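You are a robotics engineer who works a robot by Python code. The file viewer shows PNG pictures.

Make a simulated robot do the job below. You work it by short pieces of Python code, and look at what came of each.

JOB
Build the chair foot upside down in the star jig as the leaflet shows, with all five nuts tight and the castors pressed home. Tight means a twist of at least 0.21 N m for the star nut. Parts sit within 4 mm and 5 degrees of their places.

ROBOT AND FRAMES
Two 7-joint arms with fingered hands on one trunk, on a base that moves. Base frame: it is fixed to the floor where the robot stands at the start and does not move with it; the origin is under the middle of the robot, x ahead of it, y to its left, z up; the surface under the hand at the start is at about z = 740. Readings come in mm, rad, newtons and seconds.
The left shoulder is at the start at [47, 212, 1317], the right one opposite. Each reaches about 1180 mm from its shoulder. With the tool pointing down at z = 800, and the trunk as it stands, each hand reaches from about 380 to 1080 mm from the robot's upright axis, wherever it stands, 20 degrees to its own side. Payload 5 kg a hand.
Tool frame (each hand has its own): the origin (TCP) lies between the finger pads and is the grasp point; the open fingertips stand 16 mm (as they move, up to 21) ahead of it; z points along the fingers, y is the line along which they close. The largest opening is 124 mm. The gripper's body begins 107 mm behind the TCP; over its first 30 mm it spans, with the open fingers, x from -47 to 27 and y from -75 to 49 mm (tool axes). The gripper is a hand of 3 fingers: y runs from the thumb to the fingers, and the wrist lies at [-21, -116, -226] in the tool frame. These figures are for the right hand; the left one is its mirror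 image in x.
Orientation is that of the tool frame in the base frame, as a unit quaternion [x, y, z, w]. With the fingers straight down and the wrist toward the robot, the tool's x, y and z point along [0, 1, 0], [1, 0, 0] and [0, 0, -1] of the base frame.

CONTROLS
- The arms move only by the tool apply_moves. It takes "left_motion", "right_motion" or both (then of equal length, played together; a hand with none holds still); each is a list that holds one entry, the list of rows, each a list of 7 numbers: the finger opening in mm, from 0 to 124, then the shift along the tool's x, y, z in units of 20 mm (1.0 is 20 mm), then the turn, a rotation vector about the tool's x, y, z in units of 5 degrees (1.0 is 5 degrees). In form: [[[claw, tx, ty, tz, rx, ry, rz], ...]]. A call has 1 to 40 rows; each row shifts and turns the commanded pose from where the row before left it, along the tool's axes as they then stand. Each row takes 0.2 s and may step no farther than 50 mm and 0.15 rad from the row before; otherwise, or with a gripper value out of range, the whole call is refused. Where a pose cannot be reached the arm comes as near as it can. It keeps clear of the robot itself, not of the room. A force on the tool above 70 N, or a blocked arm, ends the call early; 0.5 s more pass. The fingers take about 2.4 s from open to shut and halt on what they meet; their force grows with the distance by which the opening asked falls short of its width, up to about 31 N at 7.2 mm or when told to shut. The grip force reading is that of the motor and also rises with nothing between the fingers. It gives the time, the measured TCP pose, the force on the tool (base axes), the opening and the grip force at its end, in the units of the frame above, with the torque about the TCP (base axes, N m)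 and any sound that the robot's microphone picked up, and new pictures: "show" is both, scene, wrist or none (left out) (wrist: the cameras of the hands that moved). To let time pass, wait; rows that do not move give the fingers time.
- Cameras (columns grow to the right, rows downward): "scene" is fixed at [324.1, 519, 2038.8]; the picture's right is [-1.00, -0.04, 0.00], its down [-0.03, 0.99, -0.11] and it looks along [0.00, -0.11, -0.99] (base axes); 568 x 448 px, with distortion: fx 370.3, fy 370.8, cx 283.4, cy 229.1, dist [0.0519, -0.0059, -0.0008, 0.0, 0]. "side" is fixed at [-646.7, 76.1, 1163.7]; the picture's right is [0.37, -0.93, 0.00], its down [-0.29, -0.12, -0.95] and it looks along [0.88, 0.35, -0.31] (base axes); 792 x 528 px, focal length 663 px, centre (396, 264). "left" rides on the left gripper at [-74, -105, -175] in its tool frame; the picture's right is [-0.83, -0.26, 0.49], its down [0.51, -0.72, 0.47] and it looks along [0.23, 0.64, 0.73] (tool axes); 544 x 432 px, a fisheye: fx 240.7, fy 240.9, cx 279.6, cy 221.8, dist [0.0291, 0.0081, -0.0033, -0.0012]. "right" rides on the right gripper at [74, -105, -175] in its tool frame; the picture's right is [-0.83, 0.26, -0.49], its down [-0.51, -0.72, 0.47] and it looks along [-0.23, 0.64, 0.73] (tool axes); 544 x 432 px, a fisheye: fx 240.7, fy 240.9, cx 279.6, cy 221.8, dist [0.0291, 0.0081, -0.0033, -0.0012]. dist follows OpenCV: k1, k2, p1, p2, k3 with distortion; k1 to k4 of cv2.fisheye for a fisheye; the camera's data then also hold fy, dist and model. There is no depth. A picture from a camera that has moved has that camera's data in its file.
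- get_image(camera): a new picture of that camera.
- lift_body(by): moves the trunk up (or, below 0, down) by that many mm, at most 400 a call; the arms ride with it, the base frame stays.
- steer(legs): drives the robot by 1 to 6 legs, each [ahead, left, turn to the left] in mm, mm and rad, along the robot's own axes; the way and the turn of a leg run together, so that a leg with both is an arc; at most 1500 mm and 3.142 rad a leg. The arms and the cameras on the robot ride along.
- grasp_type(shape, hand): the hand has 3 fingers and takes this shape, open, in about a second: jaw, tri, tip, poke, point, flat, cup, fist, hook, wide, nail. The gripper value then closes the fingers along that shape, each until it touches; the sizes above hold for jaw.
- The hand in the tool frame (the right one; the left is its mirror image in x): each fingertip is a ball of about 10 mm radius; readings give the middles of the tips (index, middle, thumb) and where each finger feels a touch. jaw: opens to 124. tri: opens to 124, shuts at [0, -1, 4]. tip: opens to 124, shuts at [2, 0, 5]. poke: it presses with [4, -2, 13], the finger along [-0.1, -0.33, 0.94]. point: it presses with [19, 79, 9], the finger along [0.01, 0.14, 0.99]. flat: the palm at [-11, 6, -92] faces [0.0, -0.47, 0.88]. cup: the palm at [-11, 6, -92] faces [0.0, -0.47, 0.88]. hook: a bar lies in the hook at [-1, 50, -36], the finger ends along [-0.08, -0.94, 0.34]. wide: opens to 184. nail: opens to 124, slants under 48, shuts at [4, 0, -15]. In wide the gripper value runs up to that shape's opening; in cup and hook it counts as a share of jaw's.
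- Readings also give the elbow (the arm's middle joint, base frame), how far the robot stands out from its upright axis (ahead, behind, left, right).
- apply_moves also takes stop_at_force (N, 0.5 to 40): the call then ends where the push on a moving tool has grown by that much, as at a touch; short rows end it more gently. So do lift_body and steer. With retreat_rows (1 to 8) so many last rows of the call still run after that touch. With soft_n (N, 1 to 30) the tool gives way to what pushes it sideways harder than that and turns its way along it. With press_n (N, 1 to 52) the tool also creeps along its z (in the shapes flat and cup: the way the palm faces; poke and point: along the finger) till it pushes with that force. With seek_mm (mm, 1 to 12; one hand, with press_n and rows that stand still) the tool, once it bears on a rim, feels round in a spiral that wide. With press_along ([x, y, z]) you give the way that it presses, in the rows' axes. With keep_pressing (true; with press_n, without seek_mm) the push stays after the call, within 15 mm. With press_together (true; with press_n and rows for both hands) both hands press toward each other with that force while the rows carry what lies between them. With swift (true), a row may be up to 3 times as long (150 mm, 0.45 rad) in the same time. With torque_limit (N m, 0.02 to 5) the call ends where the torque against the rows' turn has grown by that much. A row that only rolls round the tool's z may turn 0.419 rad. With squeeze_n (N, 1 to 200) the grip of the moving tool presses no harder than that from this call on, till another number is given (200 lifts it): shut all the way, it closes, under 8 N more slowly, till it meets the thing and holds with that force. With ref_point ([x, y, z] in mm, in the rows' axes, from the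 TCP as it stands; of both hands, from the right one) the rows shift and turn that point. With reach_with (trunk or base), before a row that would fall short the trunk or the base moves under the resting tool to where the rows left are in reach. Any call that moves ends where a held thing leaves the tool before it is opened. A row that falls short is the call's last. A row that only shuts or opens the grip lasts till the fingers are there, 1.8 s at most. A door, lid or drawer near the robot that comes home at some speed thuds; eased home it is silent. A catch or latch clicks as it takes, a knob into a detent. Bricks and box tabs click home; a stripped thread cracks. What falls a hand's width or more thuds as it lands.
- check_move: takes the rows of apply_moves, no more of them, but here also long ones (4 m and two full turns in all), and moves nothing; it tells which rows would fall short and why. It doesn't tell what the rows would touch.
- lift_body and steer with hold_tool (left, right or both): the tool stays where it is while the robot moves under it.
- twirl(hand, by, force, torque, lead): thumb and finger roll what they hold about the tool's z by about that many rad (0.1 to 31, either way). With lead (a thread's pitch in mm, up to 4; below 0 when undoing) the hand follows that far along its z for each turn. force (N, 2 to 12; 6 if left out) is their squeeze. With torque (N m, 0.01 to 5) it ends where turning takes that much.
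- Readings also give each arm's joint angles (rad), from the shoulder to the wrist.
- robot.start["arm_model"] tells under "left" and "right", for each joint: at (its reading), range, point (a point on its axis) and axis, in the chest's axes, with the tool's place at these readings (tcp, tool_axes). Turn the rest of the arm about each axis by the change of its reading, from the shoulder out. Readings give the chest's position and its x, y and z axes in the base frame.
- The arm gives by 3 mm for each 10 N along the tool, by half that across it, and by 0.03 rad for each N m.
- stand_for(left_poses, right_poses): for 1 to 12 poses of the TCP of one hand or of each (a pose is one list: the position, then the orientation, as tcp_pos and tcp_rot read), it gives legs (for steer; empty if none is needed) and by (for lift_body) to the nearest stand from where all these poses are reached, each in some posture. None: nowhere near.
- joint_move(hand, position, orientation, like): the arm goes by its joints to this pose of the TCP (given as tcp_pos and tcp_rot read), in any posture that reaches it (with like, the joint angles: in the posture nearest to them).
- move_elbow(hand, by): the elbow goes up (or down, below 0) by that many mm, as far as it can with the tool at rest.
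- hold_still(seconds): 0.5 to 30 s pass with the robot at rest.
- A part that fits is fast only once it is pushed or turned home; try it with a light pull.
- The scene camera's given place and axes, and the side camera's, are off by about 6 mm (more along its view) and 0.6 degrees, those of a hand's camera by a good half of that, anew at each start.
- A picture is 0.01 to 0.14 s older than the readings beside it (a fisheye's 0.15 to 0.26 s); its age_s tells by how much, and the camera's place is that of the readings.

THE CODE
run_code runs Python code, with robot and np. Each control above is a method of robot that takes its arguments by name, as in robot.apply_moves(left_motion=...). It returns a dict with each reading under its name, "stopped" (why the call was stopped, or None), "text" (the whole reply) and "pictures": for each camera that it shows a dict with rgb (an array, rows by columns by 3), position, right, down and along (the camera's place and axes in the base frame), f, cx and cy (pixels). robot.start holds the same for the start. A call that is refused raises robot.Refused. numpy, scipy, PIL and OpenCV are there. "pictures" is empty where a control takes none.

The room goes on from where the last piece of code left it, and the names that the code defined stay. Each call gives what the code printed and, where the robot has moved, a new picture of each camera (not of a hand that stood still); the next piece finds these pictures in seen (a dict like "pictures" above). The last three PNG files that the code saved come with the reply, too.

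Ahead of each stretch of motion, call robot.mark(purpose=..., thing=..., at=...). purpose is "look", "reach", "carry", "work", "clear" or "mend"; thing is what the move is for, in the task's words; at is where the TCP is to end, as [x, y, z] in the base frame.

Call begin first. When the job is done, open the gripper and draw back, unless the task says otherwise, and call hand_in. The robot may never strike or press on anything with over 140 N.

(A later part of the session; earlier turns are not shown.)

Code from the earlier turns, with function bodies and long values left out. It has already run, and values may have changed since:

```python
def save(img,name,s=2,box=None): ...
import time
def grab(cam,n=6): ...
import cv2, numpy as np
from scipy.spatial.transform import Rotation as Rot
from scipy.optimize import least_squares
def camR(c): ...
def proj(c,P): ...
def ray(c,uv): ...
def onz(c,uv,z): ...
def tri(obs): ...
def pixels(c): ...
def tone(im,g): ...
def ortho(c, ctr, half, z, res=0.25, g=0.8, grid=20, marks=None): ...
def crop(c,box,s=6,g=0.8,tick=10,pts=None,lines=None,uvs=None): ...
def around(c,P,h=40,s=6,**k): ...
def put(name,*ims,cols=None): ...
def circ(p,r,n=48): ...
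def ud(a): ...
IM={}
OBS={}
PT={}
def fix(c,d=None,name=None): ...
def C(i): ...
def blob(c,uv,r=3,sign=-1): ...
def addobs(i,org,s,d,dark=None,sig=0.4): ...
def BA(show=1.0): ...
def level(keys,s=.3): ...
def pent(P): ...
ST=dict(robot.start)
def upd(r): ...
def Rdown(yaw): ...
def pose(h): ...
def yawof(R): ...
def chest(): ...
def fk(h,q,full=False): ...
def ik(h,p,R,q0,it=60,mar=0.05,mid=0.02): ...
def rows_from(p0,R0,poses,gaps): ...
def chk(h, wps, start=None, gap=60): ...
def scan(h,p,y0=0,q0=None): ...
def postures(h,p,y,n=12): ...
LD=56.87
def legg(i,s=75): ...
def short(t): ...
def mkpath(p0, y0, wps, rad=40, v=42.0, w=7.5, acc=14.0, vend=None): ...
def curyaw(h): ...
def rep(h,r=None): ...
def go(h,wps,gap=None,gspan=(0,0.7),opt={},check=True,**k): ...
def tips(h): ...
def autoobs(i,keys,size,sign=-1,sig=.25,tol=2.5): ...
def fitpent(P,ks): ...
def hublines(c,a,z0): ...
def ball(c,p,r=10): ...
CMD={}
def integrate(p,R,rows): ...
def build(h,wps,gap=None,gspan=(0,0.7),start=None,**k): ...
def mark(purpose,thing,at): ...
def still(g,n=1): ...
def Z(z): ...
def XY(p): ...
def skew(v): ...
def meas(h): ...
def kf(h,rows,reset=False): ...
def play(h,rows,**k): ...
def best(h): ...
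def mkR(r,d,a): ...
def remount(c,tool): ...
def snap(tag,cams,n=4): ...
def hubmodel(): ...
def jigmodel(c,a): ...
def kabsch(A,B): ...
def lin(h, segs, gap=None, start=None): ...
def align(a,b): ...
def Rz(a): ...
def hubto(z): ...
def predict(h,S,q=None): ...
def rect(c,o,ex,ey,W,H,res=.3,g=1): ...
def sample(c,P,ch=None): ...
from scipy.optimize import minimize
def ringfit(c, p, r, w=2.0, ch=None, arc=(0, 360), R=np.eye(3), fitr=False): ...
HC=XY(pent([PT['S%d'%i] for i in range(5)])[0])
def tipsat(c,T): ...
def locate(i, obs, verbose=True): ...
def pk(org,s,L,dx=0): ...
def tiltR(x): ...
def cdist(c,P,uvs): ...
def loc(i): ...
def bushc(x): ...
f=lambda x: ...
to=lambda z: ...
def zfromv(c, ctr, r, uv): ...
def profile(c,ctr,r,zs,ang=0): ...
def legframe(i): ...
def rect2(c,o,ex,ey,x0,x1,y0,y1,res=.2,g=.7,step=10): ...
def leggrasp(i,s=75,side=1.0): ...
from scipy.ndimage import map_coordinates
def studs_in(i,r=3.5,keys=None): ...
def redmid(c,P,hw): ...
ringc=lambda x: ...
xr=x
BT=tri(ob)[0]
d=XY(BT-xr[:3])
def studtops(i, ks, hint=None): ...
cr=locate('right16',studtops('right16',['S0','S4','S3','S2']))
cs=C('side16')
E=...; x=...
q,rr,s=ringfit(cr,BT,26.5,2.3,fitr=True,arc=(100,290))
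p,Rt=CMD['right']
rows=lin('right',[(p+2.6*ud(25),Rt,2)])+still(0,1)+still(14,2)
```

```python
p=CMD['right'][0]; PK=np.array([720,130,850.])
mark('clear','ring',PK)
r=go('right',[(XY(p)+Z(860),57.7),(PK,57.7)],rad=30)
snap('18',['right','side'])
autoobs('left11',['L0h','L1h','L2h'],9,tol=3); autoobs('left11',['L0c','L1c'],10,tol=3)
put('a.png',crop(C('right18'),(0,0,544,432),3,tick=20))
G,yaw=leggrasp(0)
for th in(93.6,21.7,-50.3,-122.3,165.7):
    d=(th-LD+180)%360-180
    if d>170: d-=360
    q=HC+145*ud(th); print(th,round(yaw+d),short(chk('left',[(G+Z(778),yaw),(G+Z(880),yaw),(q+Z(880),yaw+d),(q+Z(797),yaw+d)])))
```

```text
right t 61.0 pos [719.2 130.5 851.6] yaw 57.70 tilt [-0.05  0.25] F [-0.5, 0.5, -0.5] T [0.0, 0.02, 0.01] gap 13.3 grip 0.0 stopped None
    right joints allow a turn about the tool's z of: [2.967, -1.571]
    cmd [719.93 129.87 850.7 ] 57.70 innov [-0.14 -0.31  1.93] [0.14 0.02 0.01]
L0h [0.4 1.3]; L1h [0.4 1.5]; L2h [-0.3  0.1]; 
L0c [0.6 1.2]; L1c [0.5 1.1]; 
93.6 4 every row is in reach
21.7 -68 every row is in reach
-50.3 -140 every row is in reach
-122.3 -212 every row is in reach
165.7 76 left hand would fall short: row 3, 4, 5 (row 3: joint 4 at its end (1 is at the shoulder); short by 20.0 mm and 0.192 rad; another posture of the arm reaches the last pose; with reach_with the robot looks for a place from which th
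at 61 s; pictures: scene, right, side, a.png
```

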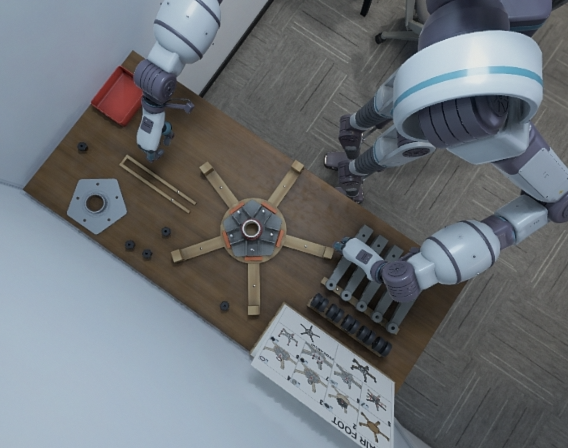

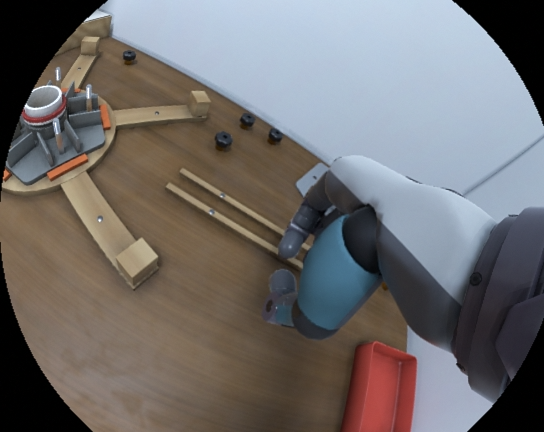

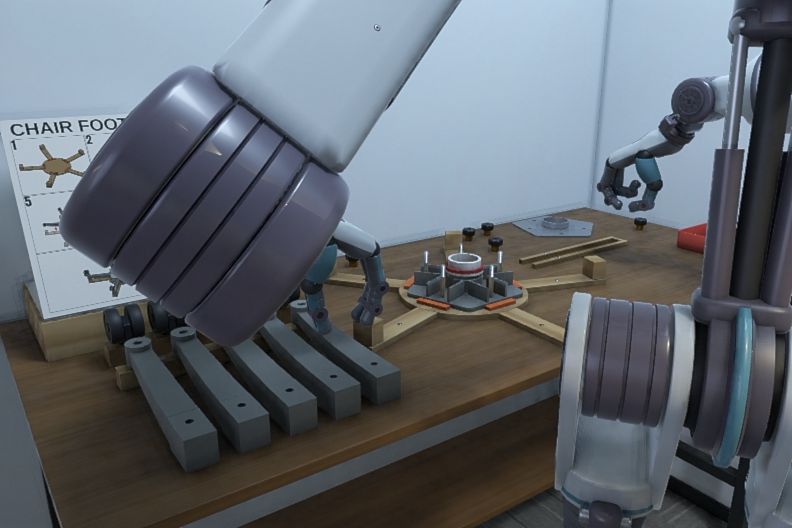

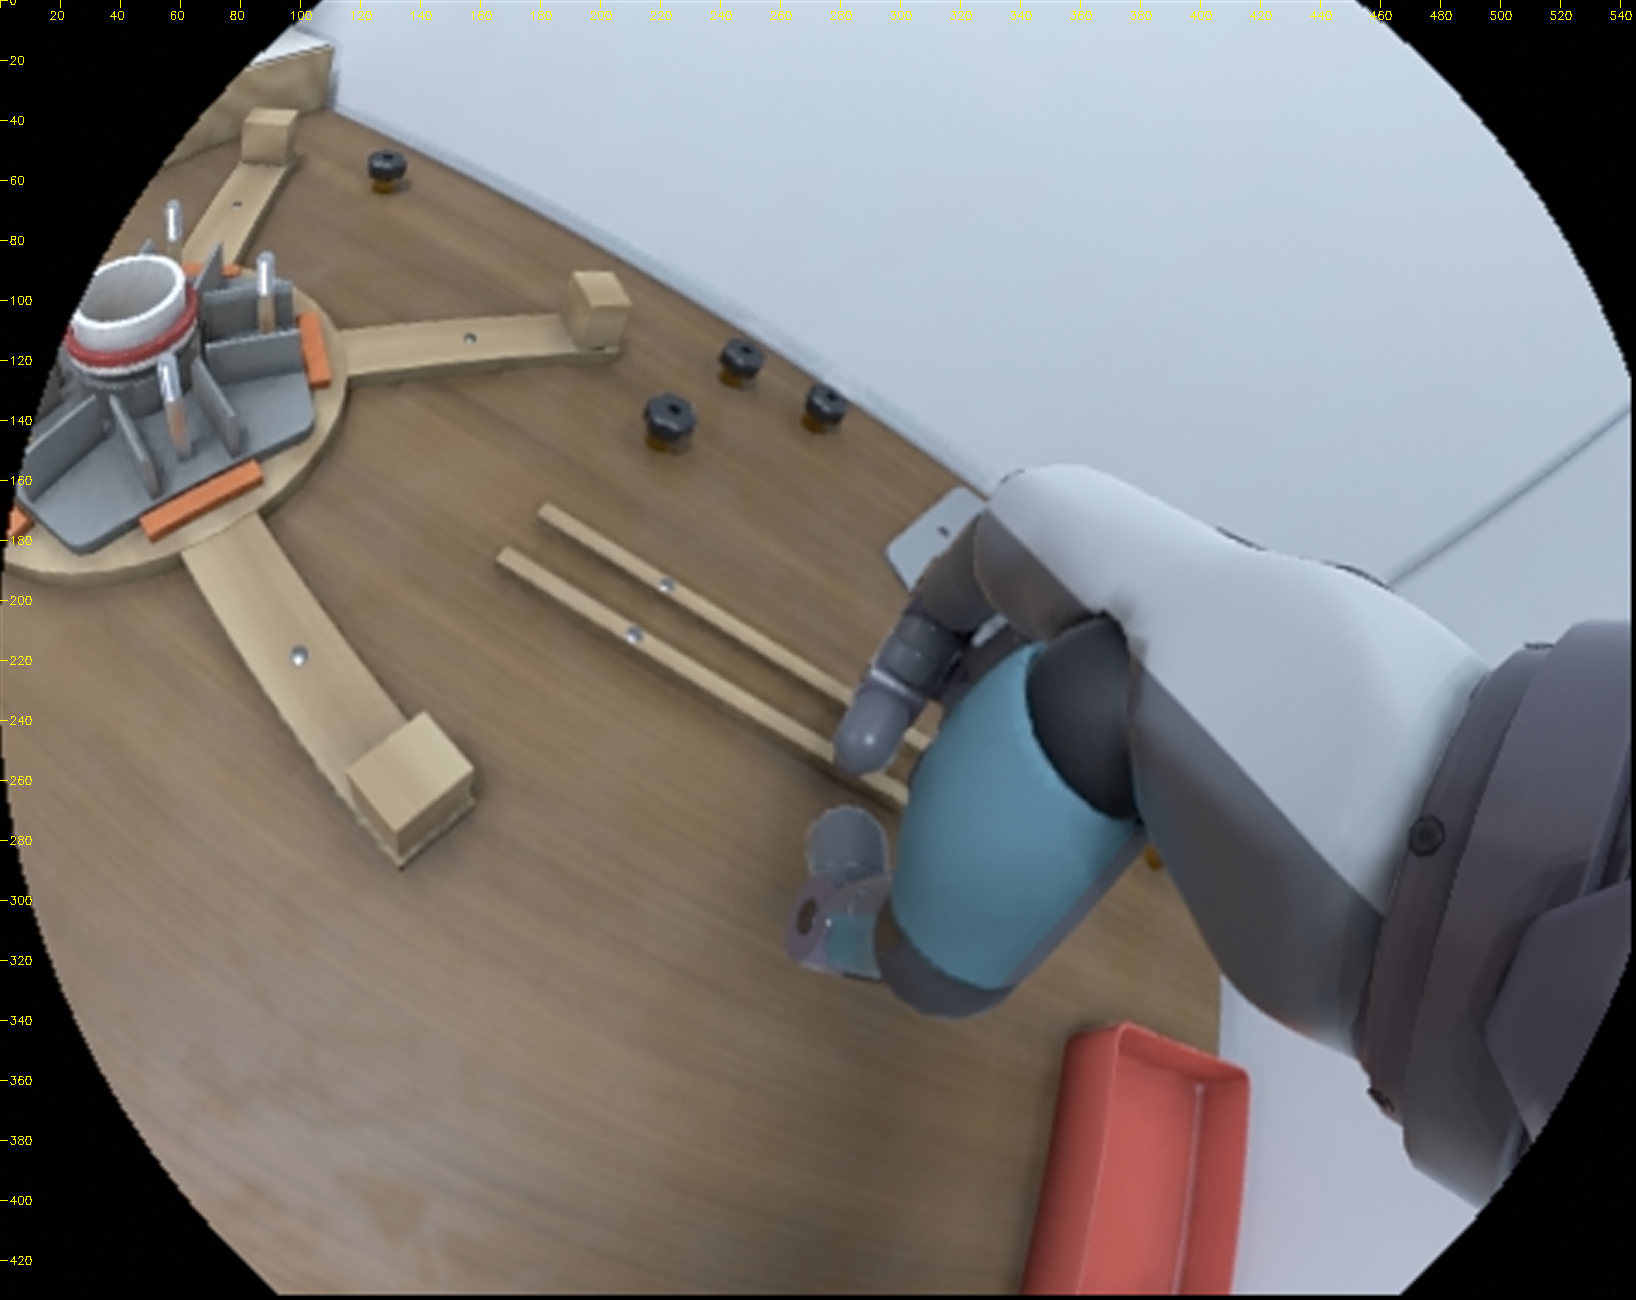

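```python
q=np.array(ST['left_joint angles']); 
for j4 in(2.3,2.4,2.45,2.513):
    q[3]=j4; pts=fk('left',q,True)[2]; print(j4,np.linalg.norm(pts[5]-pts[1]),pts[1])
def Rl(yaw,lean): return Rdown(yaw)@Rot.from_euler('y',lean,degrees=True).as_matrix()
def chk2(h,wps):
    p0,R0=CMD[h]; poses=[]
    for p,y,l in wps: poses.append((np.array(p,float),Rl(y,l)))
    return short(robot.check_move(**{h+'_motion':[rows_from(p0,R0,poses,[40]*len(poses))]})['text'])
th=165.7
for i in(0,4):
  for lean in(0,8,15):
    G,yaw=leggrasp(i); qq=HC+145*ud(th); y1=th-90
    w=qq+Z(862)+Rl(y1,lean)@[21,-116,-226]
    print(i,lean,w,np.linalg.norm(w-pts[1]).round(),chk2('left',[(G+Z(820),yaw,lean),(G+Z(778),yaw,lean),(G+Z(840),yaw,lean),(np.array([200,500,850]),10,lean),(np.array([285,470,862]),50,lean),(qq+Z(862),y1,lean),(qq+Z(797),y1,lean)]))
```

```text
2.3 442.7341775852613 [   6.42  211.3  1376.63]
2.4 401.87136547284626 [   6.42  211.3  1376.63]
2.45 381.07255668077204 [   6.42  211.3  1376.63]
2.513 354.5472759504001 [   6.42  211.3  1376.63]
0 0 [ 240.16  307.83 1088.  ] 384.0 every row is in reach
0 8 [ 270.84  300.01 1088.72] 401.0 every row is in reach
0 15 [ 297.53  293.2  1085.73] 420.0 every row is in reach
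4 0 [ 240.16  307.83 1088.  ] 384.0 every row is in reach
4 8 [ 270.84  300.01 1088.72] 401.0 every row is in reach
4 15 [ 297.53  293.2  1085.73] 420.0 every row is in reach
at 61 s; pictures: scene, side
```

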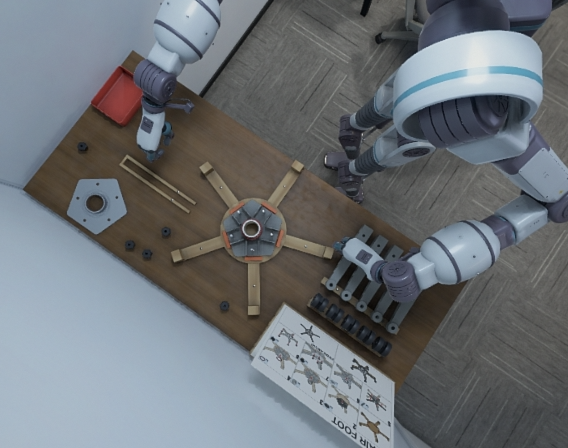

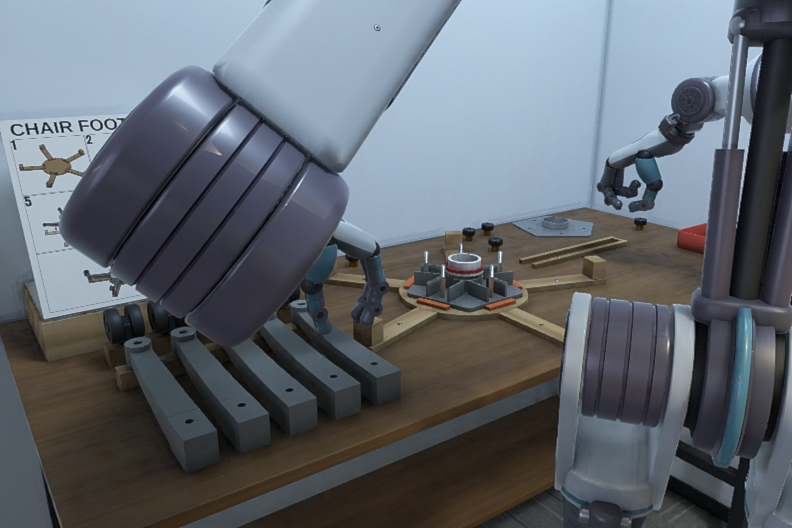

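```python
def holefit(c,p,r,rng=4,R=np.eye(3),w=1.3,cap=45):
    a=np.linspace(0,2*np.pi,32,endpoint=False); u=np.stack([np.cos(a),np.sin(a),0*a],-1)@R.T
    def f(x):
        q=np.array(p,float)+R@[x[0],x[1],0]; s=sample(c,np.array([q+(r-w)*u,q+(r+w)*u])); d=s[1]-s[0]
        return -np.mean(np.sign(d)*np.sqrt(np.abs(d)+4))
    g=np.arange(-rng,rng+.1,1.); st=min([np.array([i,j]) for i in g for j in g],key=f)
    s=minimize(f,st,method='Nelder-Mead',options=dict(initial_simplex=st+np.vstack([np.zeros(2),.5*np.eye(2)]),xatol=.02,fatol=1e-3))
    return np.array(p,float)+R@[*s.x,0],-s.fun
def holeobs(i,keys):
    c=C(i)
    for k in keys:
        q,s=holefit(c,PT[k],5.5 if k.endswith('c') else 4.5); OBS[(i,k)]=(proj(c,q),.25); print(k,(q-PT[k])[:2],round(s,1),end='; ')
    print()
holeobs('left11',['L0h','L1h','L2h','L0c','L1c'])
addobs('right18',(0,0),3,dict(J0=(237,204),J1=(470,338),J2=(299,656),Ua=(633,635),Ub=(666,585),S0=(174,205),S1=(265,257),S2=(168,360)),sig=.4)
autoobs('right18',['N1','N2','N3'],7)
t0=time.time(); sd=BA(.6); print(time.time()-t0)
for k in ['S0','L0h','L0c','L4h','N1','N4']: print(k,PT[k],sd[k])
HC,_,HA,_=pent([PT['S%d'%i] for i in range(5)]); print(HC,HA); HC=XY(HC)
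G,yaw=leggrasp(0); print(G,yaw)
```

```text
L0h [-0.91  1.03] 7.9; L1h [-0.83  1.05] 7.3; L2h [-0.85  0.79] 7.8; L0c [-1.92  0.6 ] 7.3; L1c [-1.41  0.77] 7.4; 
N1 [0.6 0.8]; N2 [0.3 0.6]; N3 [0.4 0.6]; 
left0 22 rms 0.14 []
left11 5 rms 0.06 []
left6 10 rms 0.21 []
left9 5 rms 0.11 []
right0 16 rms 0.14 []
right1 15 rms 0.06 []
right18 11 rms 0.17 []
right2 8 rms 0.13 []
right3 10 rms 0.17 []
right5 13 rms 0.19 []
right9 4 rms 0.14 []
scene0 31 rms 0.14 []
scene5 1 rms 0.06 []
side0 32 rms 0.15 []
side3 4 rms 0.34 [('Gd', [0.7, -0.3])]
side5 7 rms 0.21 [('S1', [-0.1, 0.6])]
scene [ 2.75 -1.34  8.13] [0.06 0.15 0.09] +- [2.5  3.11 2.14] [0.14 0.1  0.07]
side [ 1.24  0.73 -7.42] [ 0.06 -0.32 -0.08] +- [1.27 1.99 1.29] [0.07 0.07 0.07]
left [ 0.45 -0.29  1.74] [-0.07  0.11  0.07] +- [1.02 1.03 1.41] [0.08 0.09 0.07]
right [ 1.23 -0.81 -1.37] [ 0.06 -0.06  0.08] +- [1.   1.01 1.44] [0.07 0.07 0.06]
11.786699533462524
S0 [426.23 449.91 815.1 ] [0.72 0.68 1.82]
L0h [ 51.77 387.99 777.74] [0.55 0.55 1.8 ]
L0c [161.   556.21 795.03] [0.72 0.66 1.84]
L4h [-150.63  518.76  777.82] [0.69 0.74 1.81]
N1 [726.47 394.68 765.7 ] [0.82 0.91 1.92]
N4 [1032.94  108.07  765.66] [1.29 1.02 1.94]
[430.75 380.16 815.11] 21.783116004685734
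[ 93.46 450.35   0.  ] -32.995812172722246
at 61 s; pictures: none, as the robot has not moved
```

```python
mark('reach','leg',G+Z(777))
rows,S=build('left',[(G+Z(777),yaw)],v=18,acc=9)
r=play('left',rows+still(0,1),squeeze_n=20); print(ST['left_fingertips'])
snap('19',['left'])
c=C('left19')
for k in ['L0h','L0c','L1h','L1c']:
    q,s=holefit(c,PT[k],5.5 if k.endswith('c') else 4.5,rng=6); print(k,(q-PT[k])[:2],round(s,1))
put('a.png',crop(c,(120,180,480,400),4,tick=20))
```

```text
left t 63.2 pos [ 95.6 449.6 776.4] yaw -33.13 tilt [0.15 0.21] F [-0.6, 0.2, 0.1] T [0.0, -0.03, -0.05] gap 30.8 grip 20.6 stopped None
    left_touch: [[-9.2, 16.0, 5.1], [15.5, 14.4, 5.0], [0.1, -19.7, 3.0]] | left joints allow a turn about the tool's z of: [3.491, -1.047]
    cmd [ 94.06 450.24 777.09] -33.13 innov [ 1.99 -0.71  0.44] [ 0.2  -0.14 -0.15]
[[-8.5, 22.9, 4.1], [14.6, 23.1, 4.9], [-0.1, -26.8, 3.2]]
L0h [0.5  0.77] 8.1
L0c [1.87 0.83] 7.0
L1h [0.25 0.6 ] 7.1
L1c [0.79 1.77] 7.3
at 63 s; pictures: scene, left, side, a.png
```

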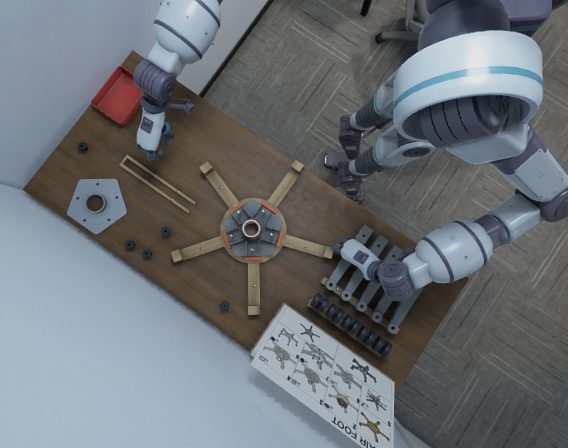

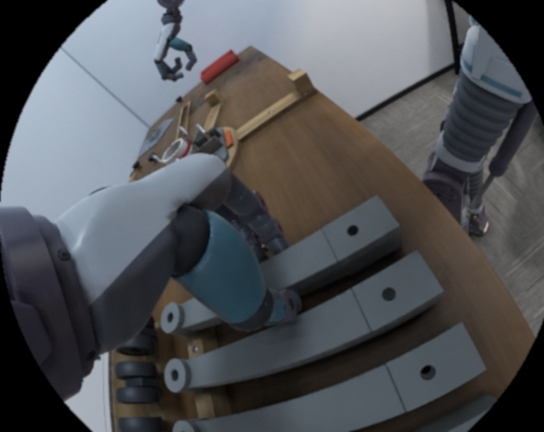

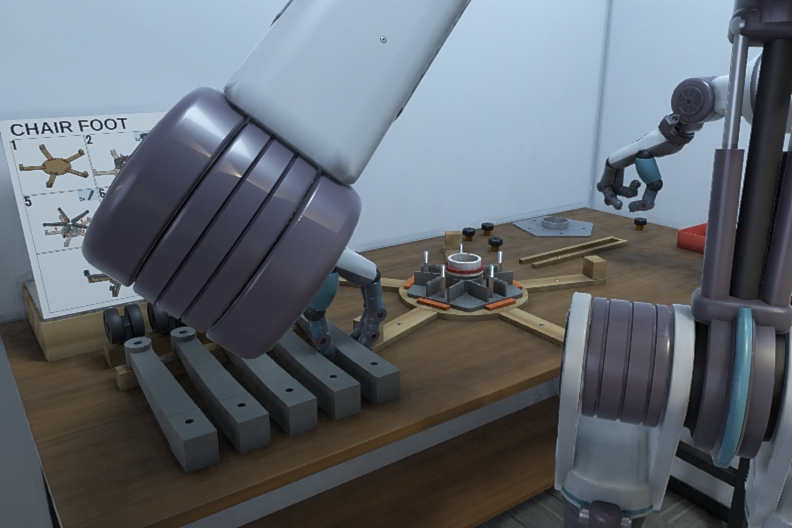

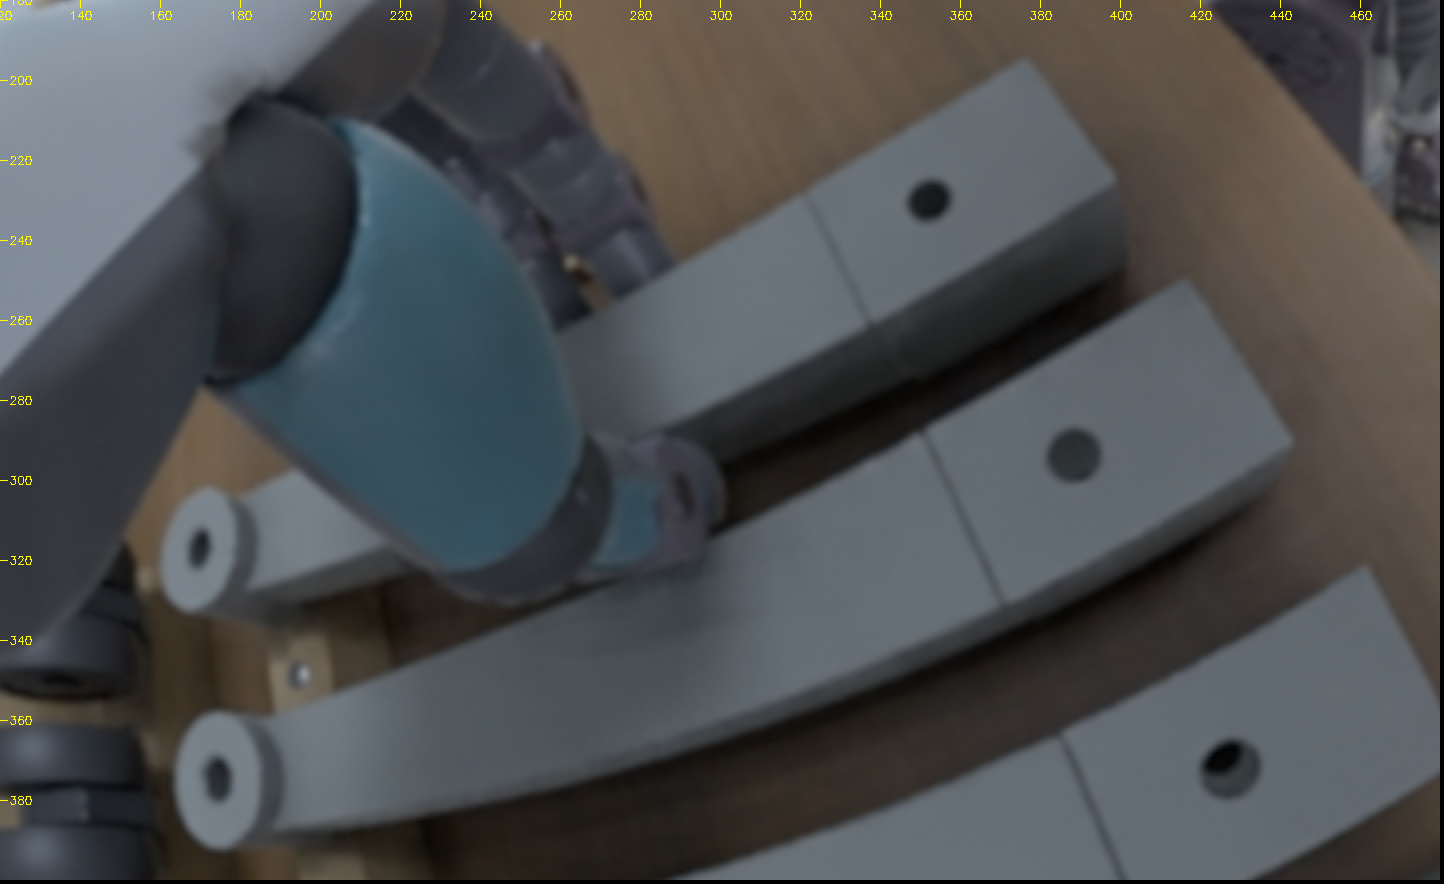

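```python
lib8 = r'''
def seg(a,b,n): return np.linspace(np.array(a,float),np.array(b,float),n)
LEGM=[seg((-30,18,0),(20,18,0),12),seg((-30,-18,0),(20,-18,0),12),seg((-33,-15,0),(-33,15,0),9),
      seg((-28,18,-38.8),(18,18,-38.8),10),circ((0,0,0),4.5,16)[:-1],circ((200.5,0,17.3),5.5,14)[:-1],circ((200.5,0,17.3),17.5,24)[3:-9]]
def edgepts(c,polys,hw=2.5):
    g=cv2.GaussianBlur(pixels(c),(0,0),.5); out=[]
    for P in polys:
        q=proj(c,P); t=np.gradient(q,axis=0); n=np.stack([-t[:,1],t[:,0]],1); n/=np.linalg.norm(n,axis=1)[:,None]
        o=np.arange(-hw-.5,hw+.51,.125); S=q[:,None]+o[None,:,None]*n[:,None]
        v=np.stack([map_coordinates(g[...,k],[S[...,1],S[...,0]],order=3,mode='nearest') for k in range(3)],-1)
        d=np.linalg.norm(v[:,8:]-v[:,:-8],axis=-1); oo=o[4:-4]; j=d.argmax(1); m=d.max(1)
        ok=(j>0)&(j<len(oo)-1)&(m>5)
        out.append((q,n,oo[j],ok))
    return [np.concatenate(a) for a in zip(*out)]
def xf(polys,T): return [P@T[1].T+T[0] for P in polys]
def fitmodel(cams,polys,T0,bias=None,prior=(3,.03),hws=(5,3,2,2),dof=range(6)):
    A=np.concatenate(polys); ctr=A.mean(0); T=T0; x=np.zeros(6); dof=list(dof)
    def mk(x):
        dR=Rot.from_rotvec(x[3:]).as_matrix(); c0=T0[1]@ctr+T0[0]
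        return (c0+x[:3]+dR@(T0[0]-c0),dR@T0[1])
    for hw in hws:
        E=[edgepts(c,xf(polys,mk(x)),hw) for c in cams]
        def f(y):
            z=np.zeros(6); z[dof]=y; t,R=mk(z); r=[]
            for k,(c,(q,n,o,ok)) in enumerate(zip(cams,E)):
                b=0
                if bias is not None and k==0: b=bias[0]; ok=ok&bias[1]
                r.append((((proj(c,A@R.T+t)-q)*n).sum(1)-(o-b))[ok]/.3)
            return np.concatenate(r+[z[:3]/prior[0],z[3:]/prior[1]])
        s=least_squares(f,x[dof],x_scale=np.array([1,1,1,.01,.01,.01])[dof],loss='cauchy'); x[dof]=s.x
    r=s.fun[:-6]*.3; print('fit n',len(r),'med %.2f'%np.median(np.abs(r)),'d',x[:3],np.degrees(x[3:]))
    return mk(x)
def legref(i,img):
    h,a=legframe(i); c=C(img); T=fitmodel([c],LEGM,(h,Rz(a)),dof=[0,1,5])
    q,n,o,ok=edgepts(c,xf(LEGM,T),2); p,R=c['position'],camR(c); tp,tR=c['tool']
    return dict(bias=(o,ok),cam=(R.T@(T[0]-p),R.T@T[1]),tool=(tR.T@(T[0]-tp),tR.T@T[1]))
def tool_for(ref,pos,R):
    t,M=ref; Rt=R@M.T; return pos-Rt@t,Rt
'''
open('lib8.py','w').write(lib8); exec(lib8)
REF=legref(0,'left19'); print(REF['tool'])
def studdir(k): d=PT[k]-HC; return np.degrees(np.arctan2(d[1],d[0]))
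def stud(k):
    a=HA+72*{'S1':0,'S0':1,'S4':2,'S3':-2,'S2':-1}[k]; return HC+70*ud(a),a
ZS=PT['S0'][2]
sp,a=stud('S1'); T,Rt=tool_for(REF['tool'],sp+Z(ZS+39+7),Rz(a)); y1=yawof(Rt); print(T,y1)
p=CMD['left'][0]; y0=curyaw('left')
mark('carry','leg',XY(T)+Z(796))
r=go('left',[(XY(p)+Z(876),y0),(XY(T)+Z(876),y1),(T,y1)],v=38,acc=9,rad=[45,12])
print(ST['left_fingertips'],ST['left_elbow'])
snap('20',['left','side','right'])
put('a.png',crop(C('left20'),(120,120,520,400),4,tick=20))
put('b.png',crop(C('side20'),(400,190,520,300),7),crop(C('right20'),(20,30,240,160),4))
```

```text
fit n 85 med 0.13 d [0.8  0.67 0.  ] [ 0.    0.   -0.32]
(array([-74.38,  -2.18,  -0.69]), array([[ 1.,  0.,  0.],
       [ 0., -1.,  0.],
       [ 0., -0., -1.]]))
[565.54 431.98 860.63] -68.00178362567362
left t 67.7 pos [565.3 430.5 860.3] yaw -68.10 tilt [-0.04  0.22] F [-0.3, 0.8, -2.4] T [0.03, 0.0, -0.03] gap 28.0 grip 20.0 stopped None
    left_touch: [[-8.2, 16.3, 5.1], [15.3, 15.2, 5.5], [0.0, -19.5, 2.8]] | left joints allow a turn about the tool's z of: [2.269, -5.411]
    cmd [565.47 431.39 860.81] -68.10 innov [-0.43 -1.98  0.85] [ 0.21  0.06 -0.1 ]
[[-7.4, 22.4, 5.3], [16.4, 21.6, 5.4], [-0.1, -26.8, 3.2]] [104.4, 524.3, 1024.6]
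at 68 s; pictures: scene, left, side, a.png, b.png
```

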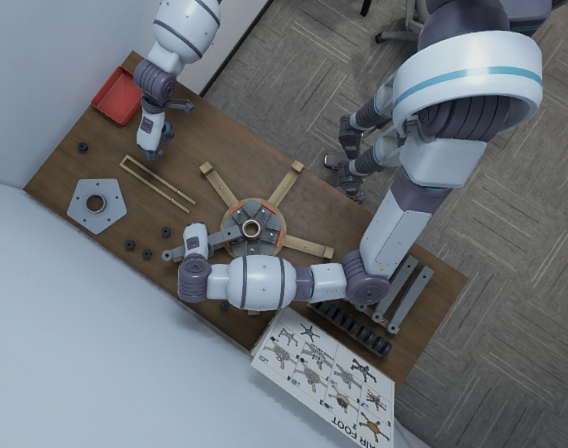

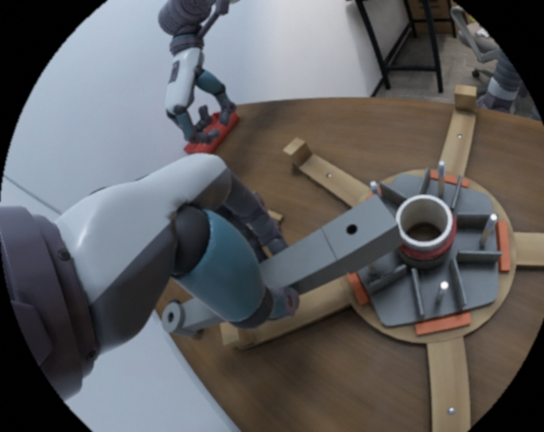

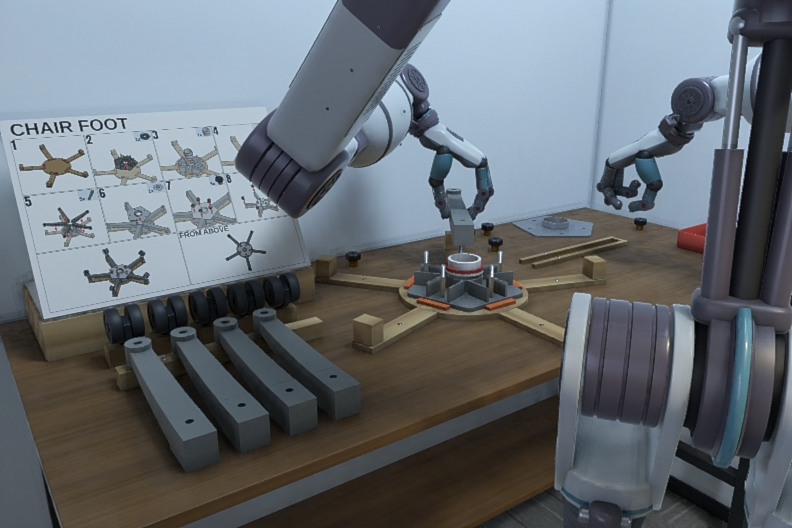

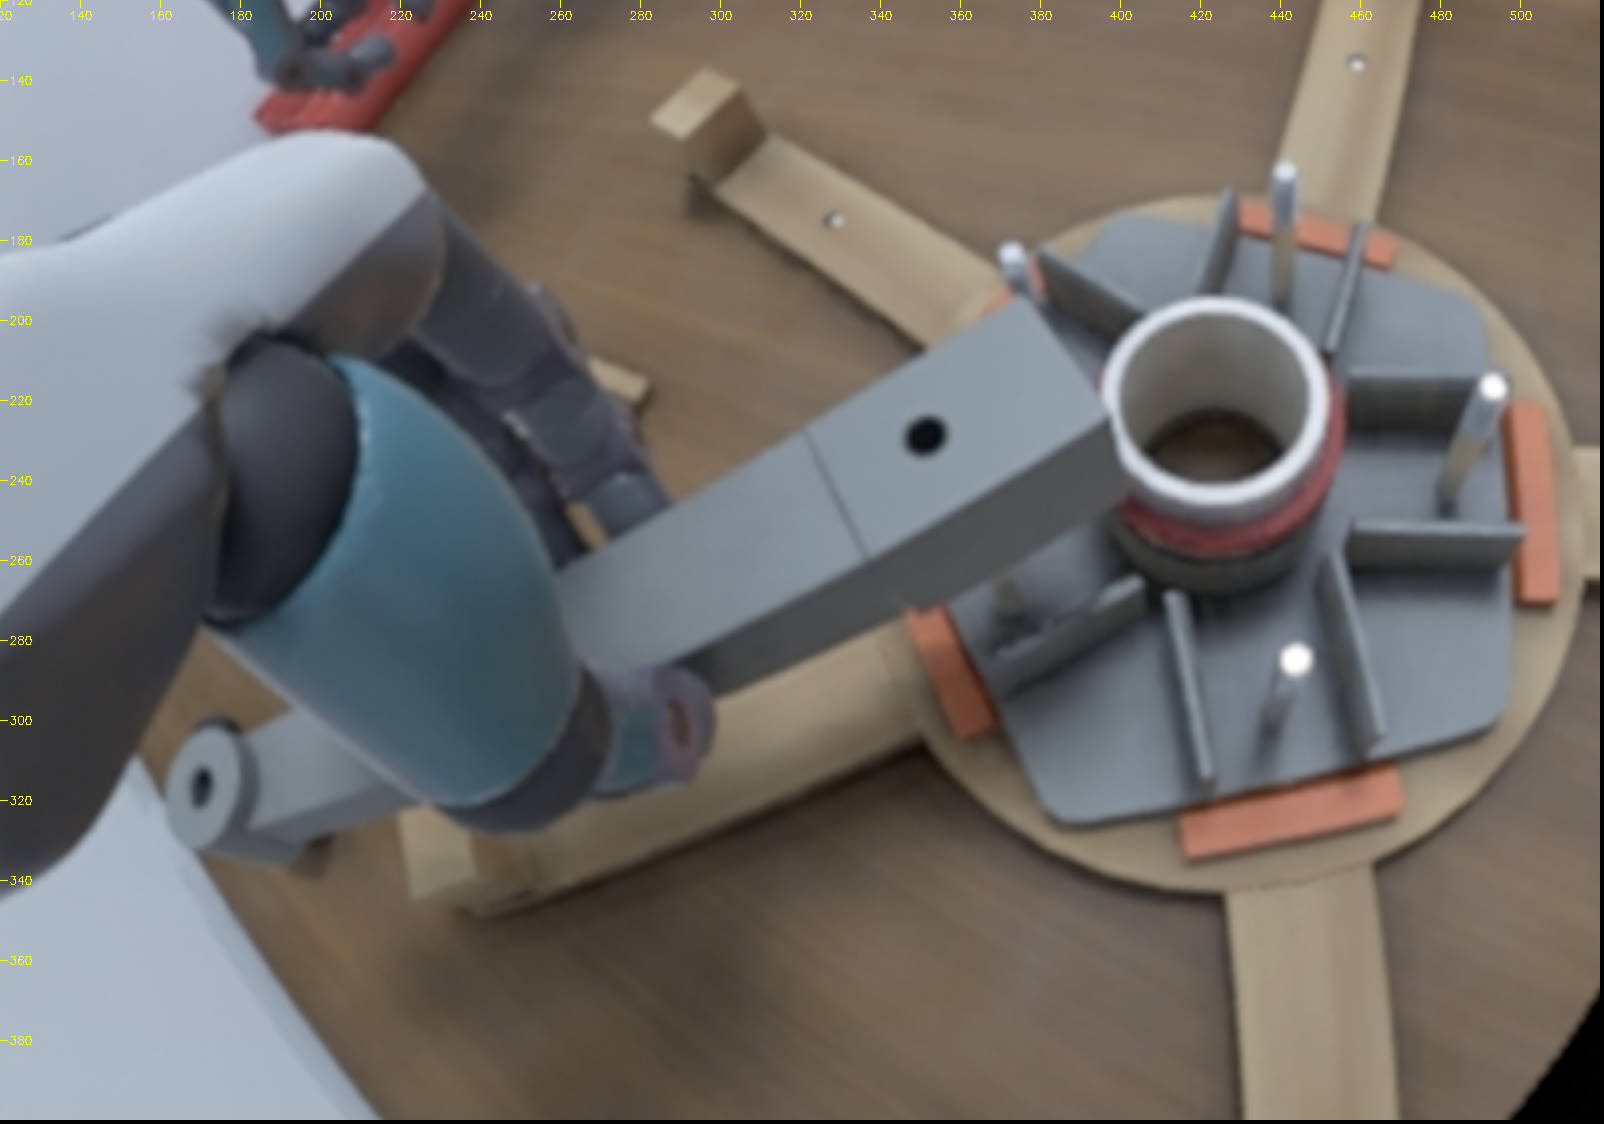

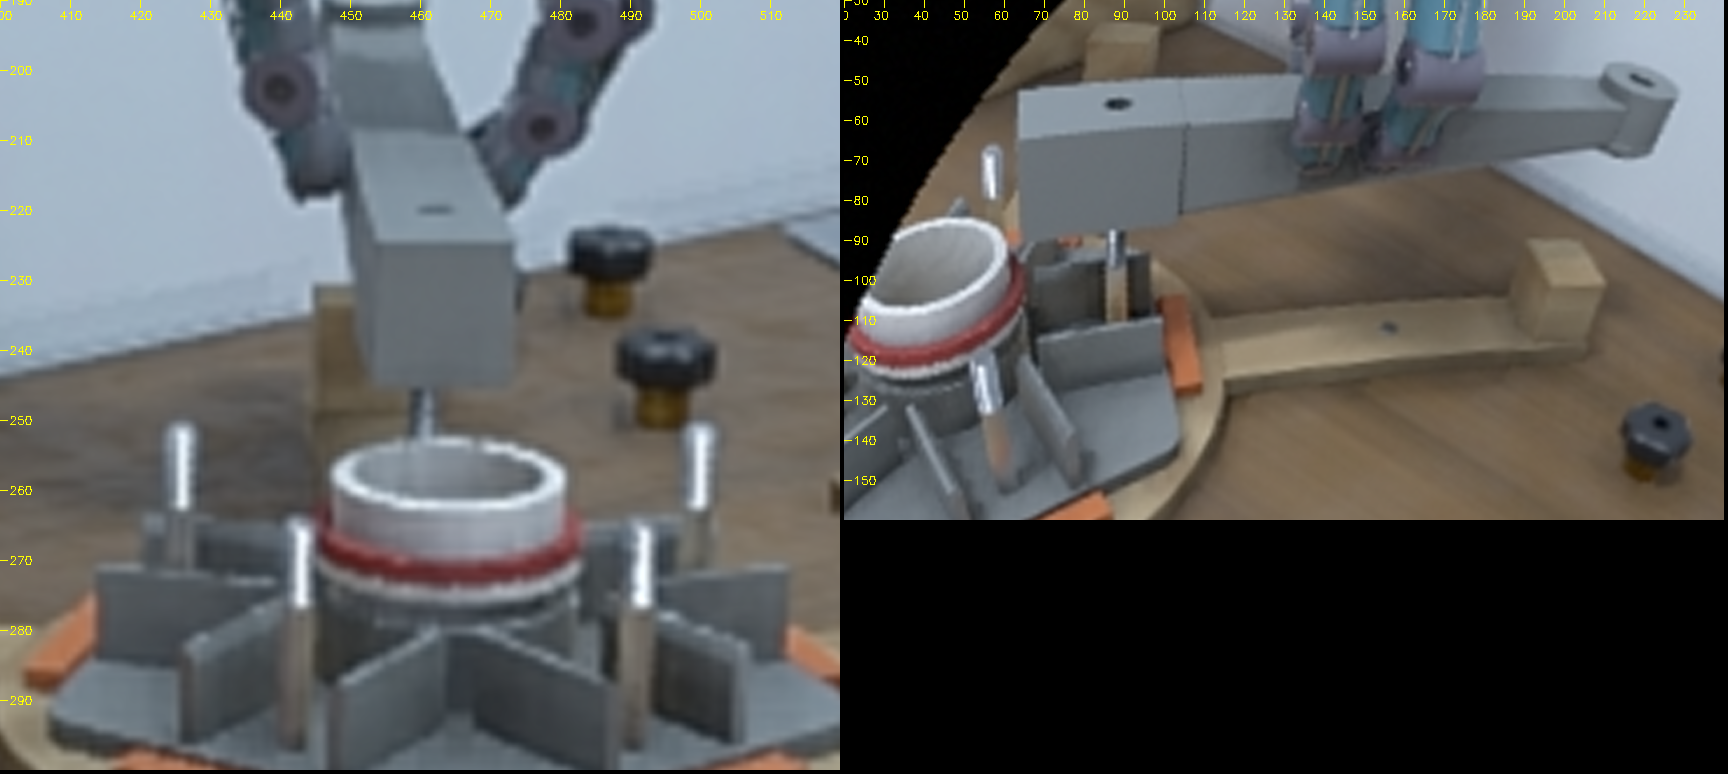

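```python
LEGBOX=[np.array([(-33,18,0),(22,18,0),(22,-18,0),(-33,-18,0),(-33,18,0),(-33,18,-38.8),(-33,-18,-38.8),(-33,-18,0)],float),np.array([(-33,18,-38.8),(22,18,-38.8)],float),np.array([(-33,-18,-38.8),(22,-18,-38.8)],float),circ((0,0,0),4.5),circ((200.5,0,17.3),17.5)]
def leghover(tag,k,vis,REF,extra=[]):
    cl=locate('left'+tag,studtops('left'+tag,vis)+extra)
    t,M=REF['cam']; T0=(cl['position']+camR(cl)@t,camR(cl)@M)
    T=fitmodel([cl],LEGM,T0,bias=REF['bias'])
    sp,a=stud(k); hb=T[0]+T[1]@Z(-38.8)
    print('hole bottom - stud top',hb-(sp+Z(ZS)),'rot err',np.degrees(Rot.from_matrix(Rz(a).T@T[1]).as_rotvec()))
    L=xf(LEGBOX,T); cs=C('side'+tag)
    put('a.png',crop(cl,(140,150,520,360),4,tick=20,lines=L+[circ(PT[s],3.5) for s in vis]))
    put('b.png',around(cs,T[0]-Z(20),35,10,lines=L),around(C('right'+tag),T[0]-Z(20),45,8,lines=L+[circ(PT[s],3.5) for s in ['S0','S1','S2']]))
    return T
TL=leghover('20','S1',['S0','S4','S3','S2'],REF,list(zip(['J2','J3'],pk((120,120),4,[(834,220),(1357,63)]))))
```

```text
S0 [-0.71  0.65] 30; S4 [-1.53  0.55] 28; S3 [-0.73 -0.15] 25; S2 [-0.58  0.27] 29; 
left20 shift [-0.28  0.27  0.78] [ 0.16 -0.05 -0.04] res 0.91
fit n 83 med 0.12 d [ 0.48 -0.78 -0.09] [0.8  0.74 0.24]
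hole bottom - stud top [ 0.03 -2.2   7.5 ] rot err [0.98 0.58 0.17]
at 68 s; pictures: a.png, b.png
```

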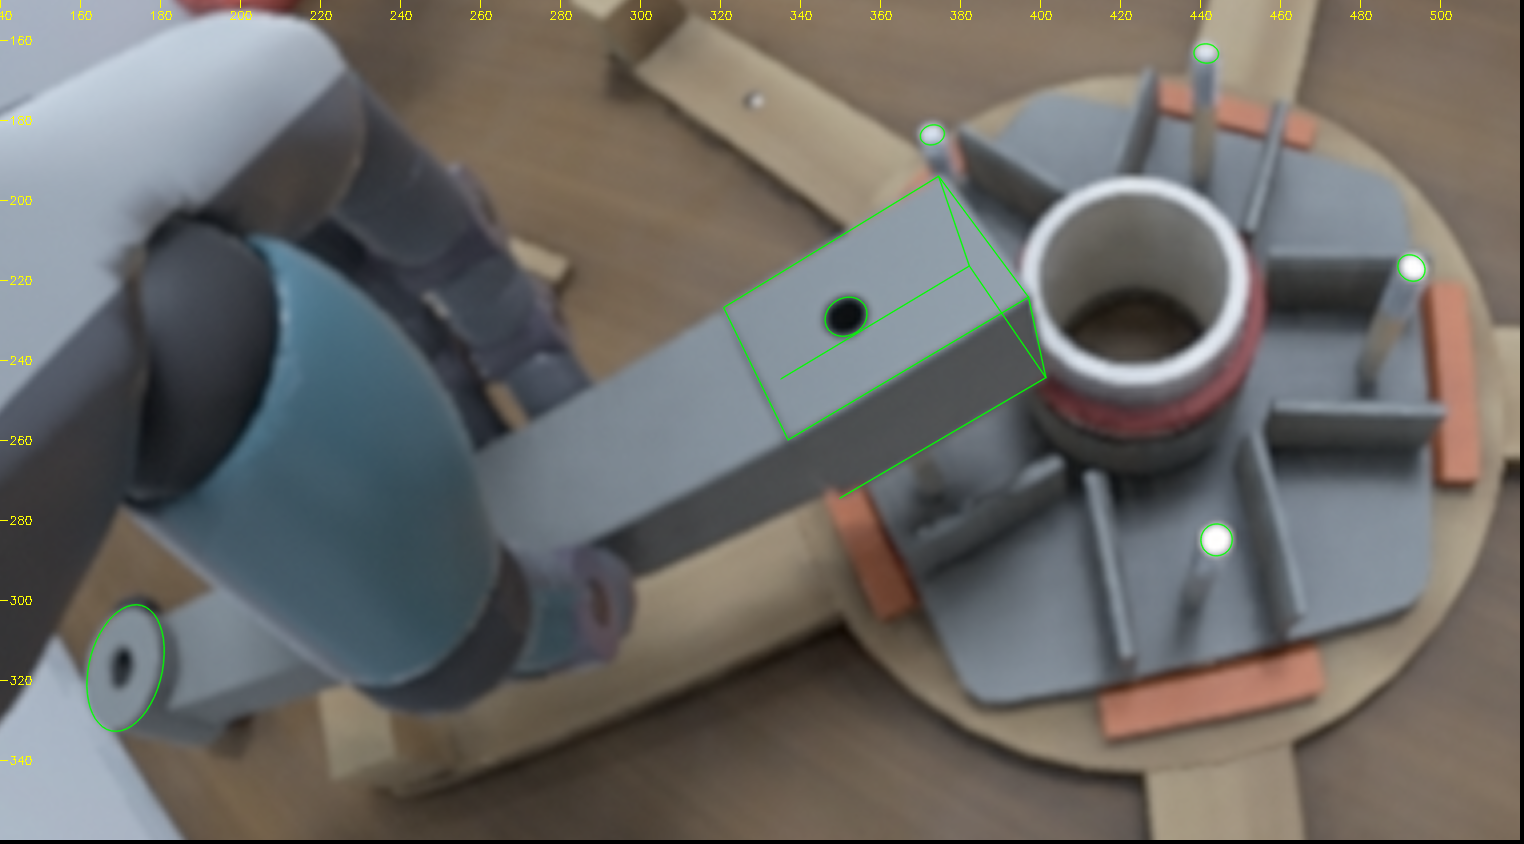

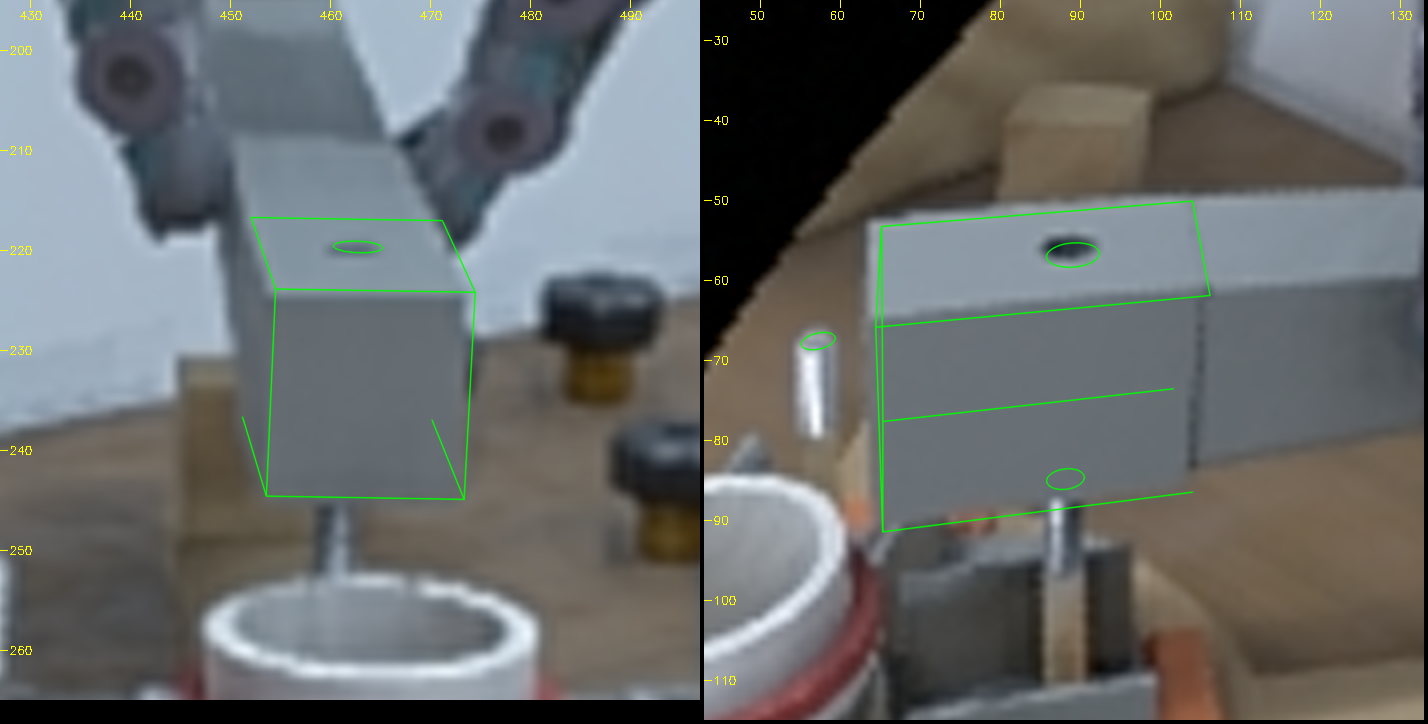

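```python
def visedges(c,T):
    t,R=T; o=R.T@(c['position']-t); E=[circ((0,0,0),4.5,12)[:-1]] if o[2]>.25*np.hypot(*o[:2]) else []
    E+=[seg((-30,18,0),(20,18,0),8),seg((-30,-18,0),(20,-18,0),8),seg((-33,-15,0),(-33,15,0),8)]
    for s in(-1,1):
        if s*o[1]>18: E+=[seg((-30,18*s,-38.8),(18,18*s,-38.8),8)]
        if s*o[1]>18 or o[0]<-33: E+=[seg((-33,18*s,-3),(-33,18*s,-36),8)]
    if o[0]<-33: E+=[seg((-33,-15,-38.8),(-33,15,-38.8),8)]
    return E
def fitmulti(items,T0,ctr,prior=(3,.03),hws=(2.5,2,2)):
    x=np.zeros(6)
    def mk(x):
        dR=Rot.from_rotvec(x[3:]).as_matrix(); c0=T0[1]@ctr+T0[0]
        return (c0+x[:3]+dR@(T0[0]-c0),dR@T0[1])
    for hw in hws:
        E=[edgepts(c,xf(M,mk(x)),hw) for c,M,b in items]
        def f(z):
            t,R=mk(z); r=[]
            for (c,M,b),(q,n,o,ok) in zip(items,E):
                if b is not None: o=o-b[0]; ok=ok&b[1]
                r.append((((proj(c,np.concatenate(M)@R.T+t)-q)*n).sum(1)-o)[ok]/.3)
            f.r=r
            return np.concatenate(r+[z[:3]/prior[0],z[3:]/prior[1]])
        x=least_squares(f,x,x_scale=[1,1,1,.01,.01,.01],loss='cauchy').x
    f(x); print('joint',[(len(r),round(float(np.median(np.abs(r)))*.3,2)) for r in f.r],x[:3],np.degrees(x[3:]))
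    return mk(x)
def legreport(T,k):
    sp,a=stud(k); hb=T[0]+T[1]@Z(-38.8); d=hb-(sp+Z(ZS))
    print('hole bottom - stud top',d,'along/across',Rz(a).T@d,'rot err',np.degrees(Rot.from_matrix(Rz(a).T@T[1]).as_rotvec()))
for k in['S0','S1','S2','S3','S4']: print(k,PT[k]-stud(k)[0])
cl=locate('left20',studtops('left20',['S0','S4','S3','S2']))
CS=locate('side5',[(k,OBS[('side5',k)][0]) for k in['S0','S1','S2','S3','S4']]); CR=loc('right18')
def withimg(c,i): o=dict(c); o['rgb']=IM[i]['rgb']; o['f32']=IM[i]['f32']; return o
cs,cr=withimg(CS,'side20'),withimg(CR,'right20')
t,M=REF['cam']; T0=(cl['position']+camR(cl)@t,camR(cl)@M)
legreport(fitmulti([(cl,LEGM,REF['bias'])],T0,Z(-20)),'S1')
legreport(fitmulti([(cs,visedges(cs,TL),None),(cr,visedges(cr,TL),None)],TL,Z(-20)),'S1')
TL=fitmulti([(cl,LEGM,REF['bias']),(cs,visedges(cs,TL),None),(cr,visedges(cr,TL),None)],TL,Z(-20)); legreport(TL,'S1')
L=xf(LEGBOX,TL)+[circ(PT[s],3.5) for s in ['S0','S1','S2']]+[[PT['S1'],PT['S1']-Z(50)]]
put('b.png',around(cs,TL[0]-Z(30),35,10,lines=L),around(cr,TL[0]-Z(30),45,8,lines=L))
```

```text
S0 [  0.1  -0.1 815.1]
S1 [ -0.32   0.14 815.19]
S2 [ -0.04  -0.08 815.1 ]
S3 [ -0.03   0.17 815.  ]
S4 [  0.29  -0.12 815.17]
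S0 [-0.71  0.65] 30; S4 [-1.53  0.55] 28; S3 [-0.73 -0.15] 25; S2 [-0.58  0.27] 29; 
left20 shift [-0.01 -0.17  1.12] [ 0.01 -0.05  0.01] res 0.49
side5 shift [ 0.   -0.05  0.11] [-0.02 -0.   -0.01] res 0.4
right18 shift [ 0.03 -0.64 -0.48] [ 0.04 -0.04 -0.03] res 0.32
joint [(83, 0.12)] [ 0.3  -0.7   0.26] [0.75 0.71 0.23]
hole bottom - stud top [-0.01 -2.16  7.09] along/across [-0.81 -2.    7.09] rot err [1.07 0.49 0.2 ]
joint [(55, 0.36), (50, 0.13)] [-3.09  0.83  1.51] [-0.44 -0.29  0.81]
hole bottom - stud top [-2.97 -1.52  9.01] along/across [-3.32 -0.31  9.01] rot err [0.45 0.48 0.98]
joint [(82, 0.22), (49, 0.61), (47, 0.36)] [-0.64  0.98  1.75] [-0.36  0.48 -0.34]
hole bottom - stud top [-0.77 -1.33  9.26] along/across [-1.21 -0.95  9.26] rot err [ 0.82  1.16 -0.17]
at 68 s; pictures: b.png
```

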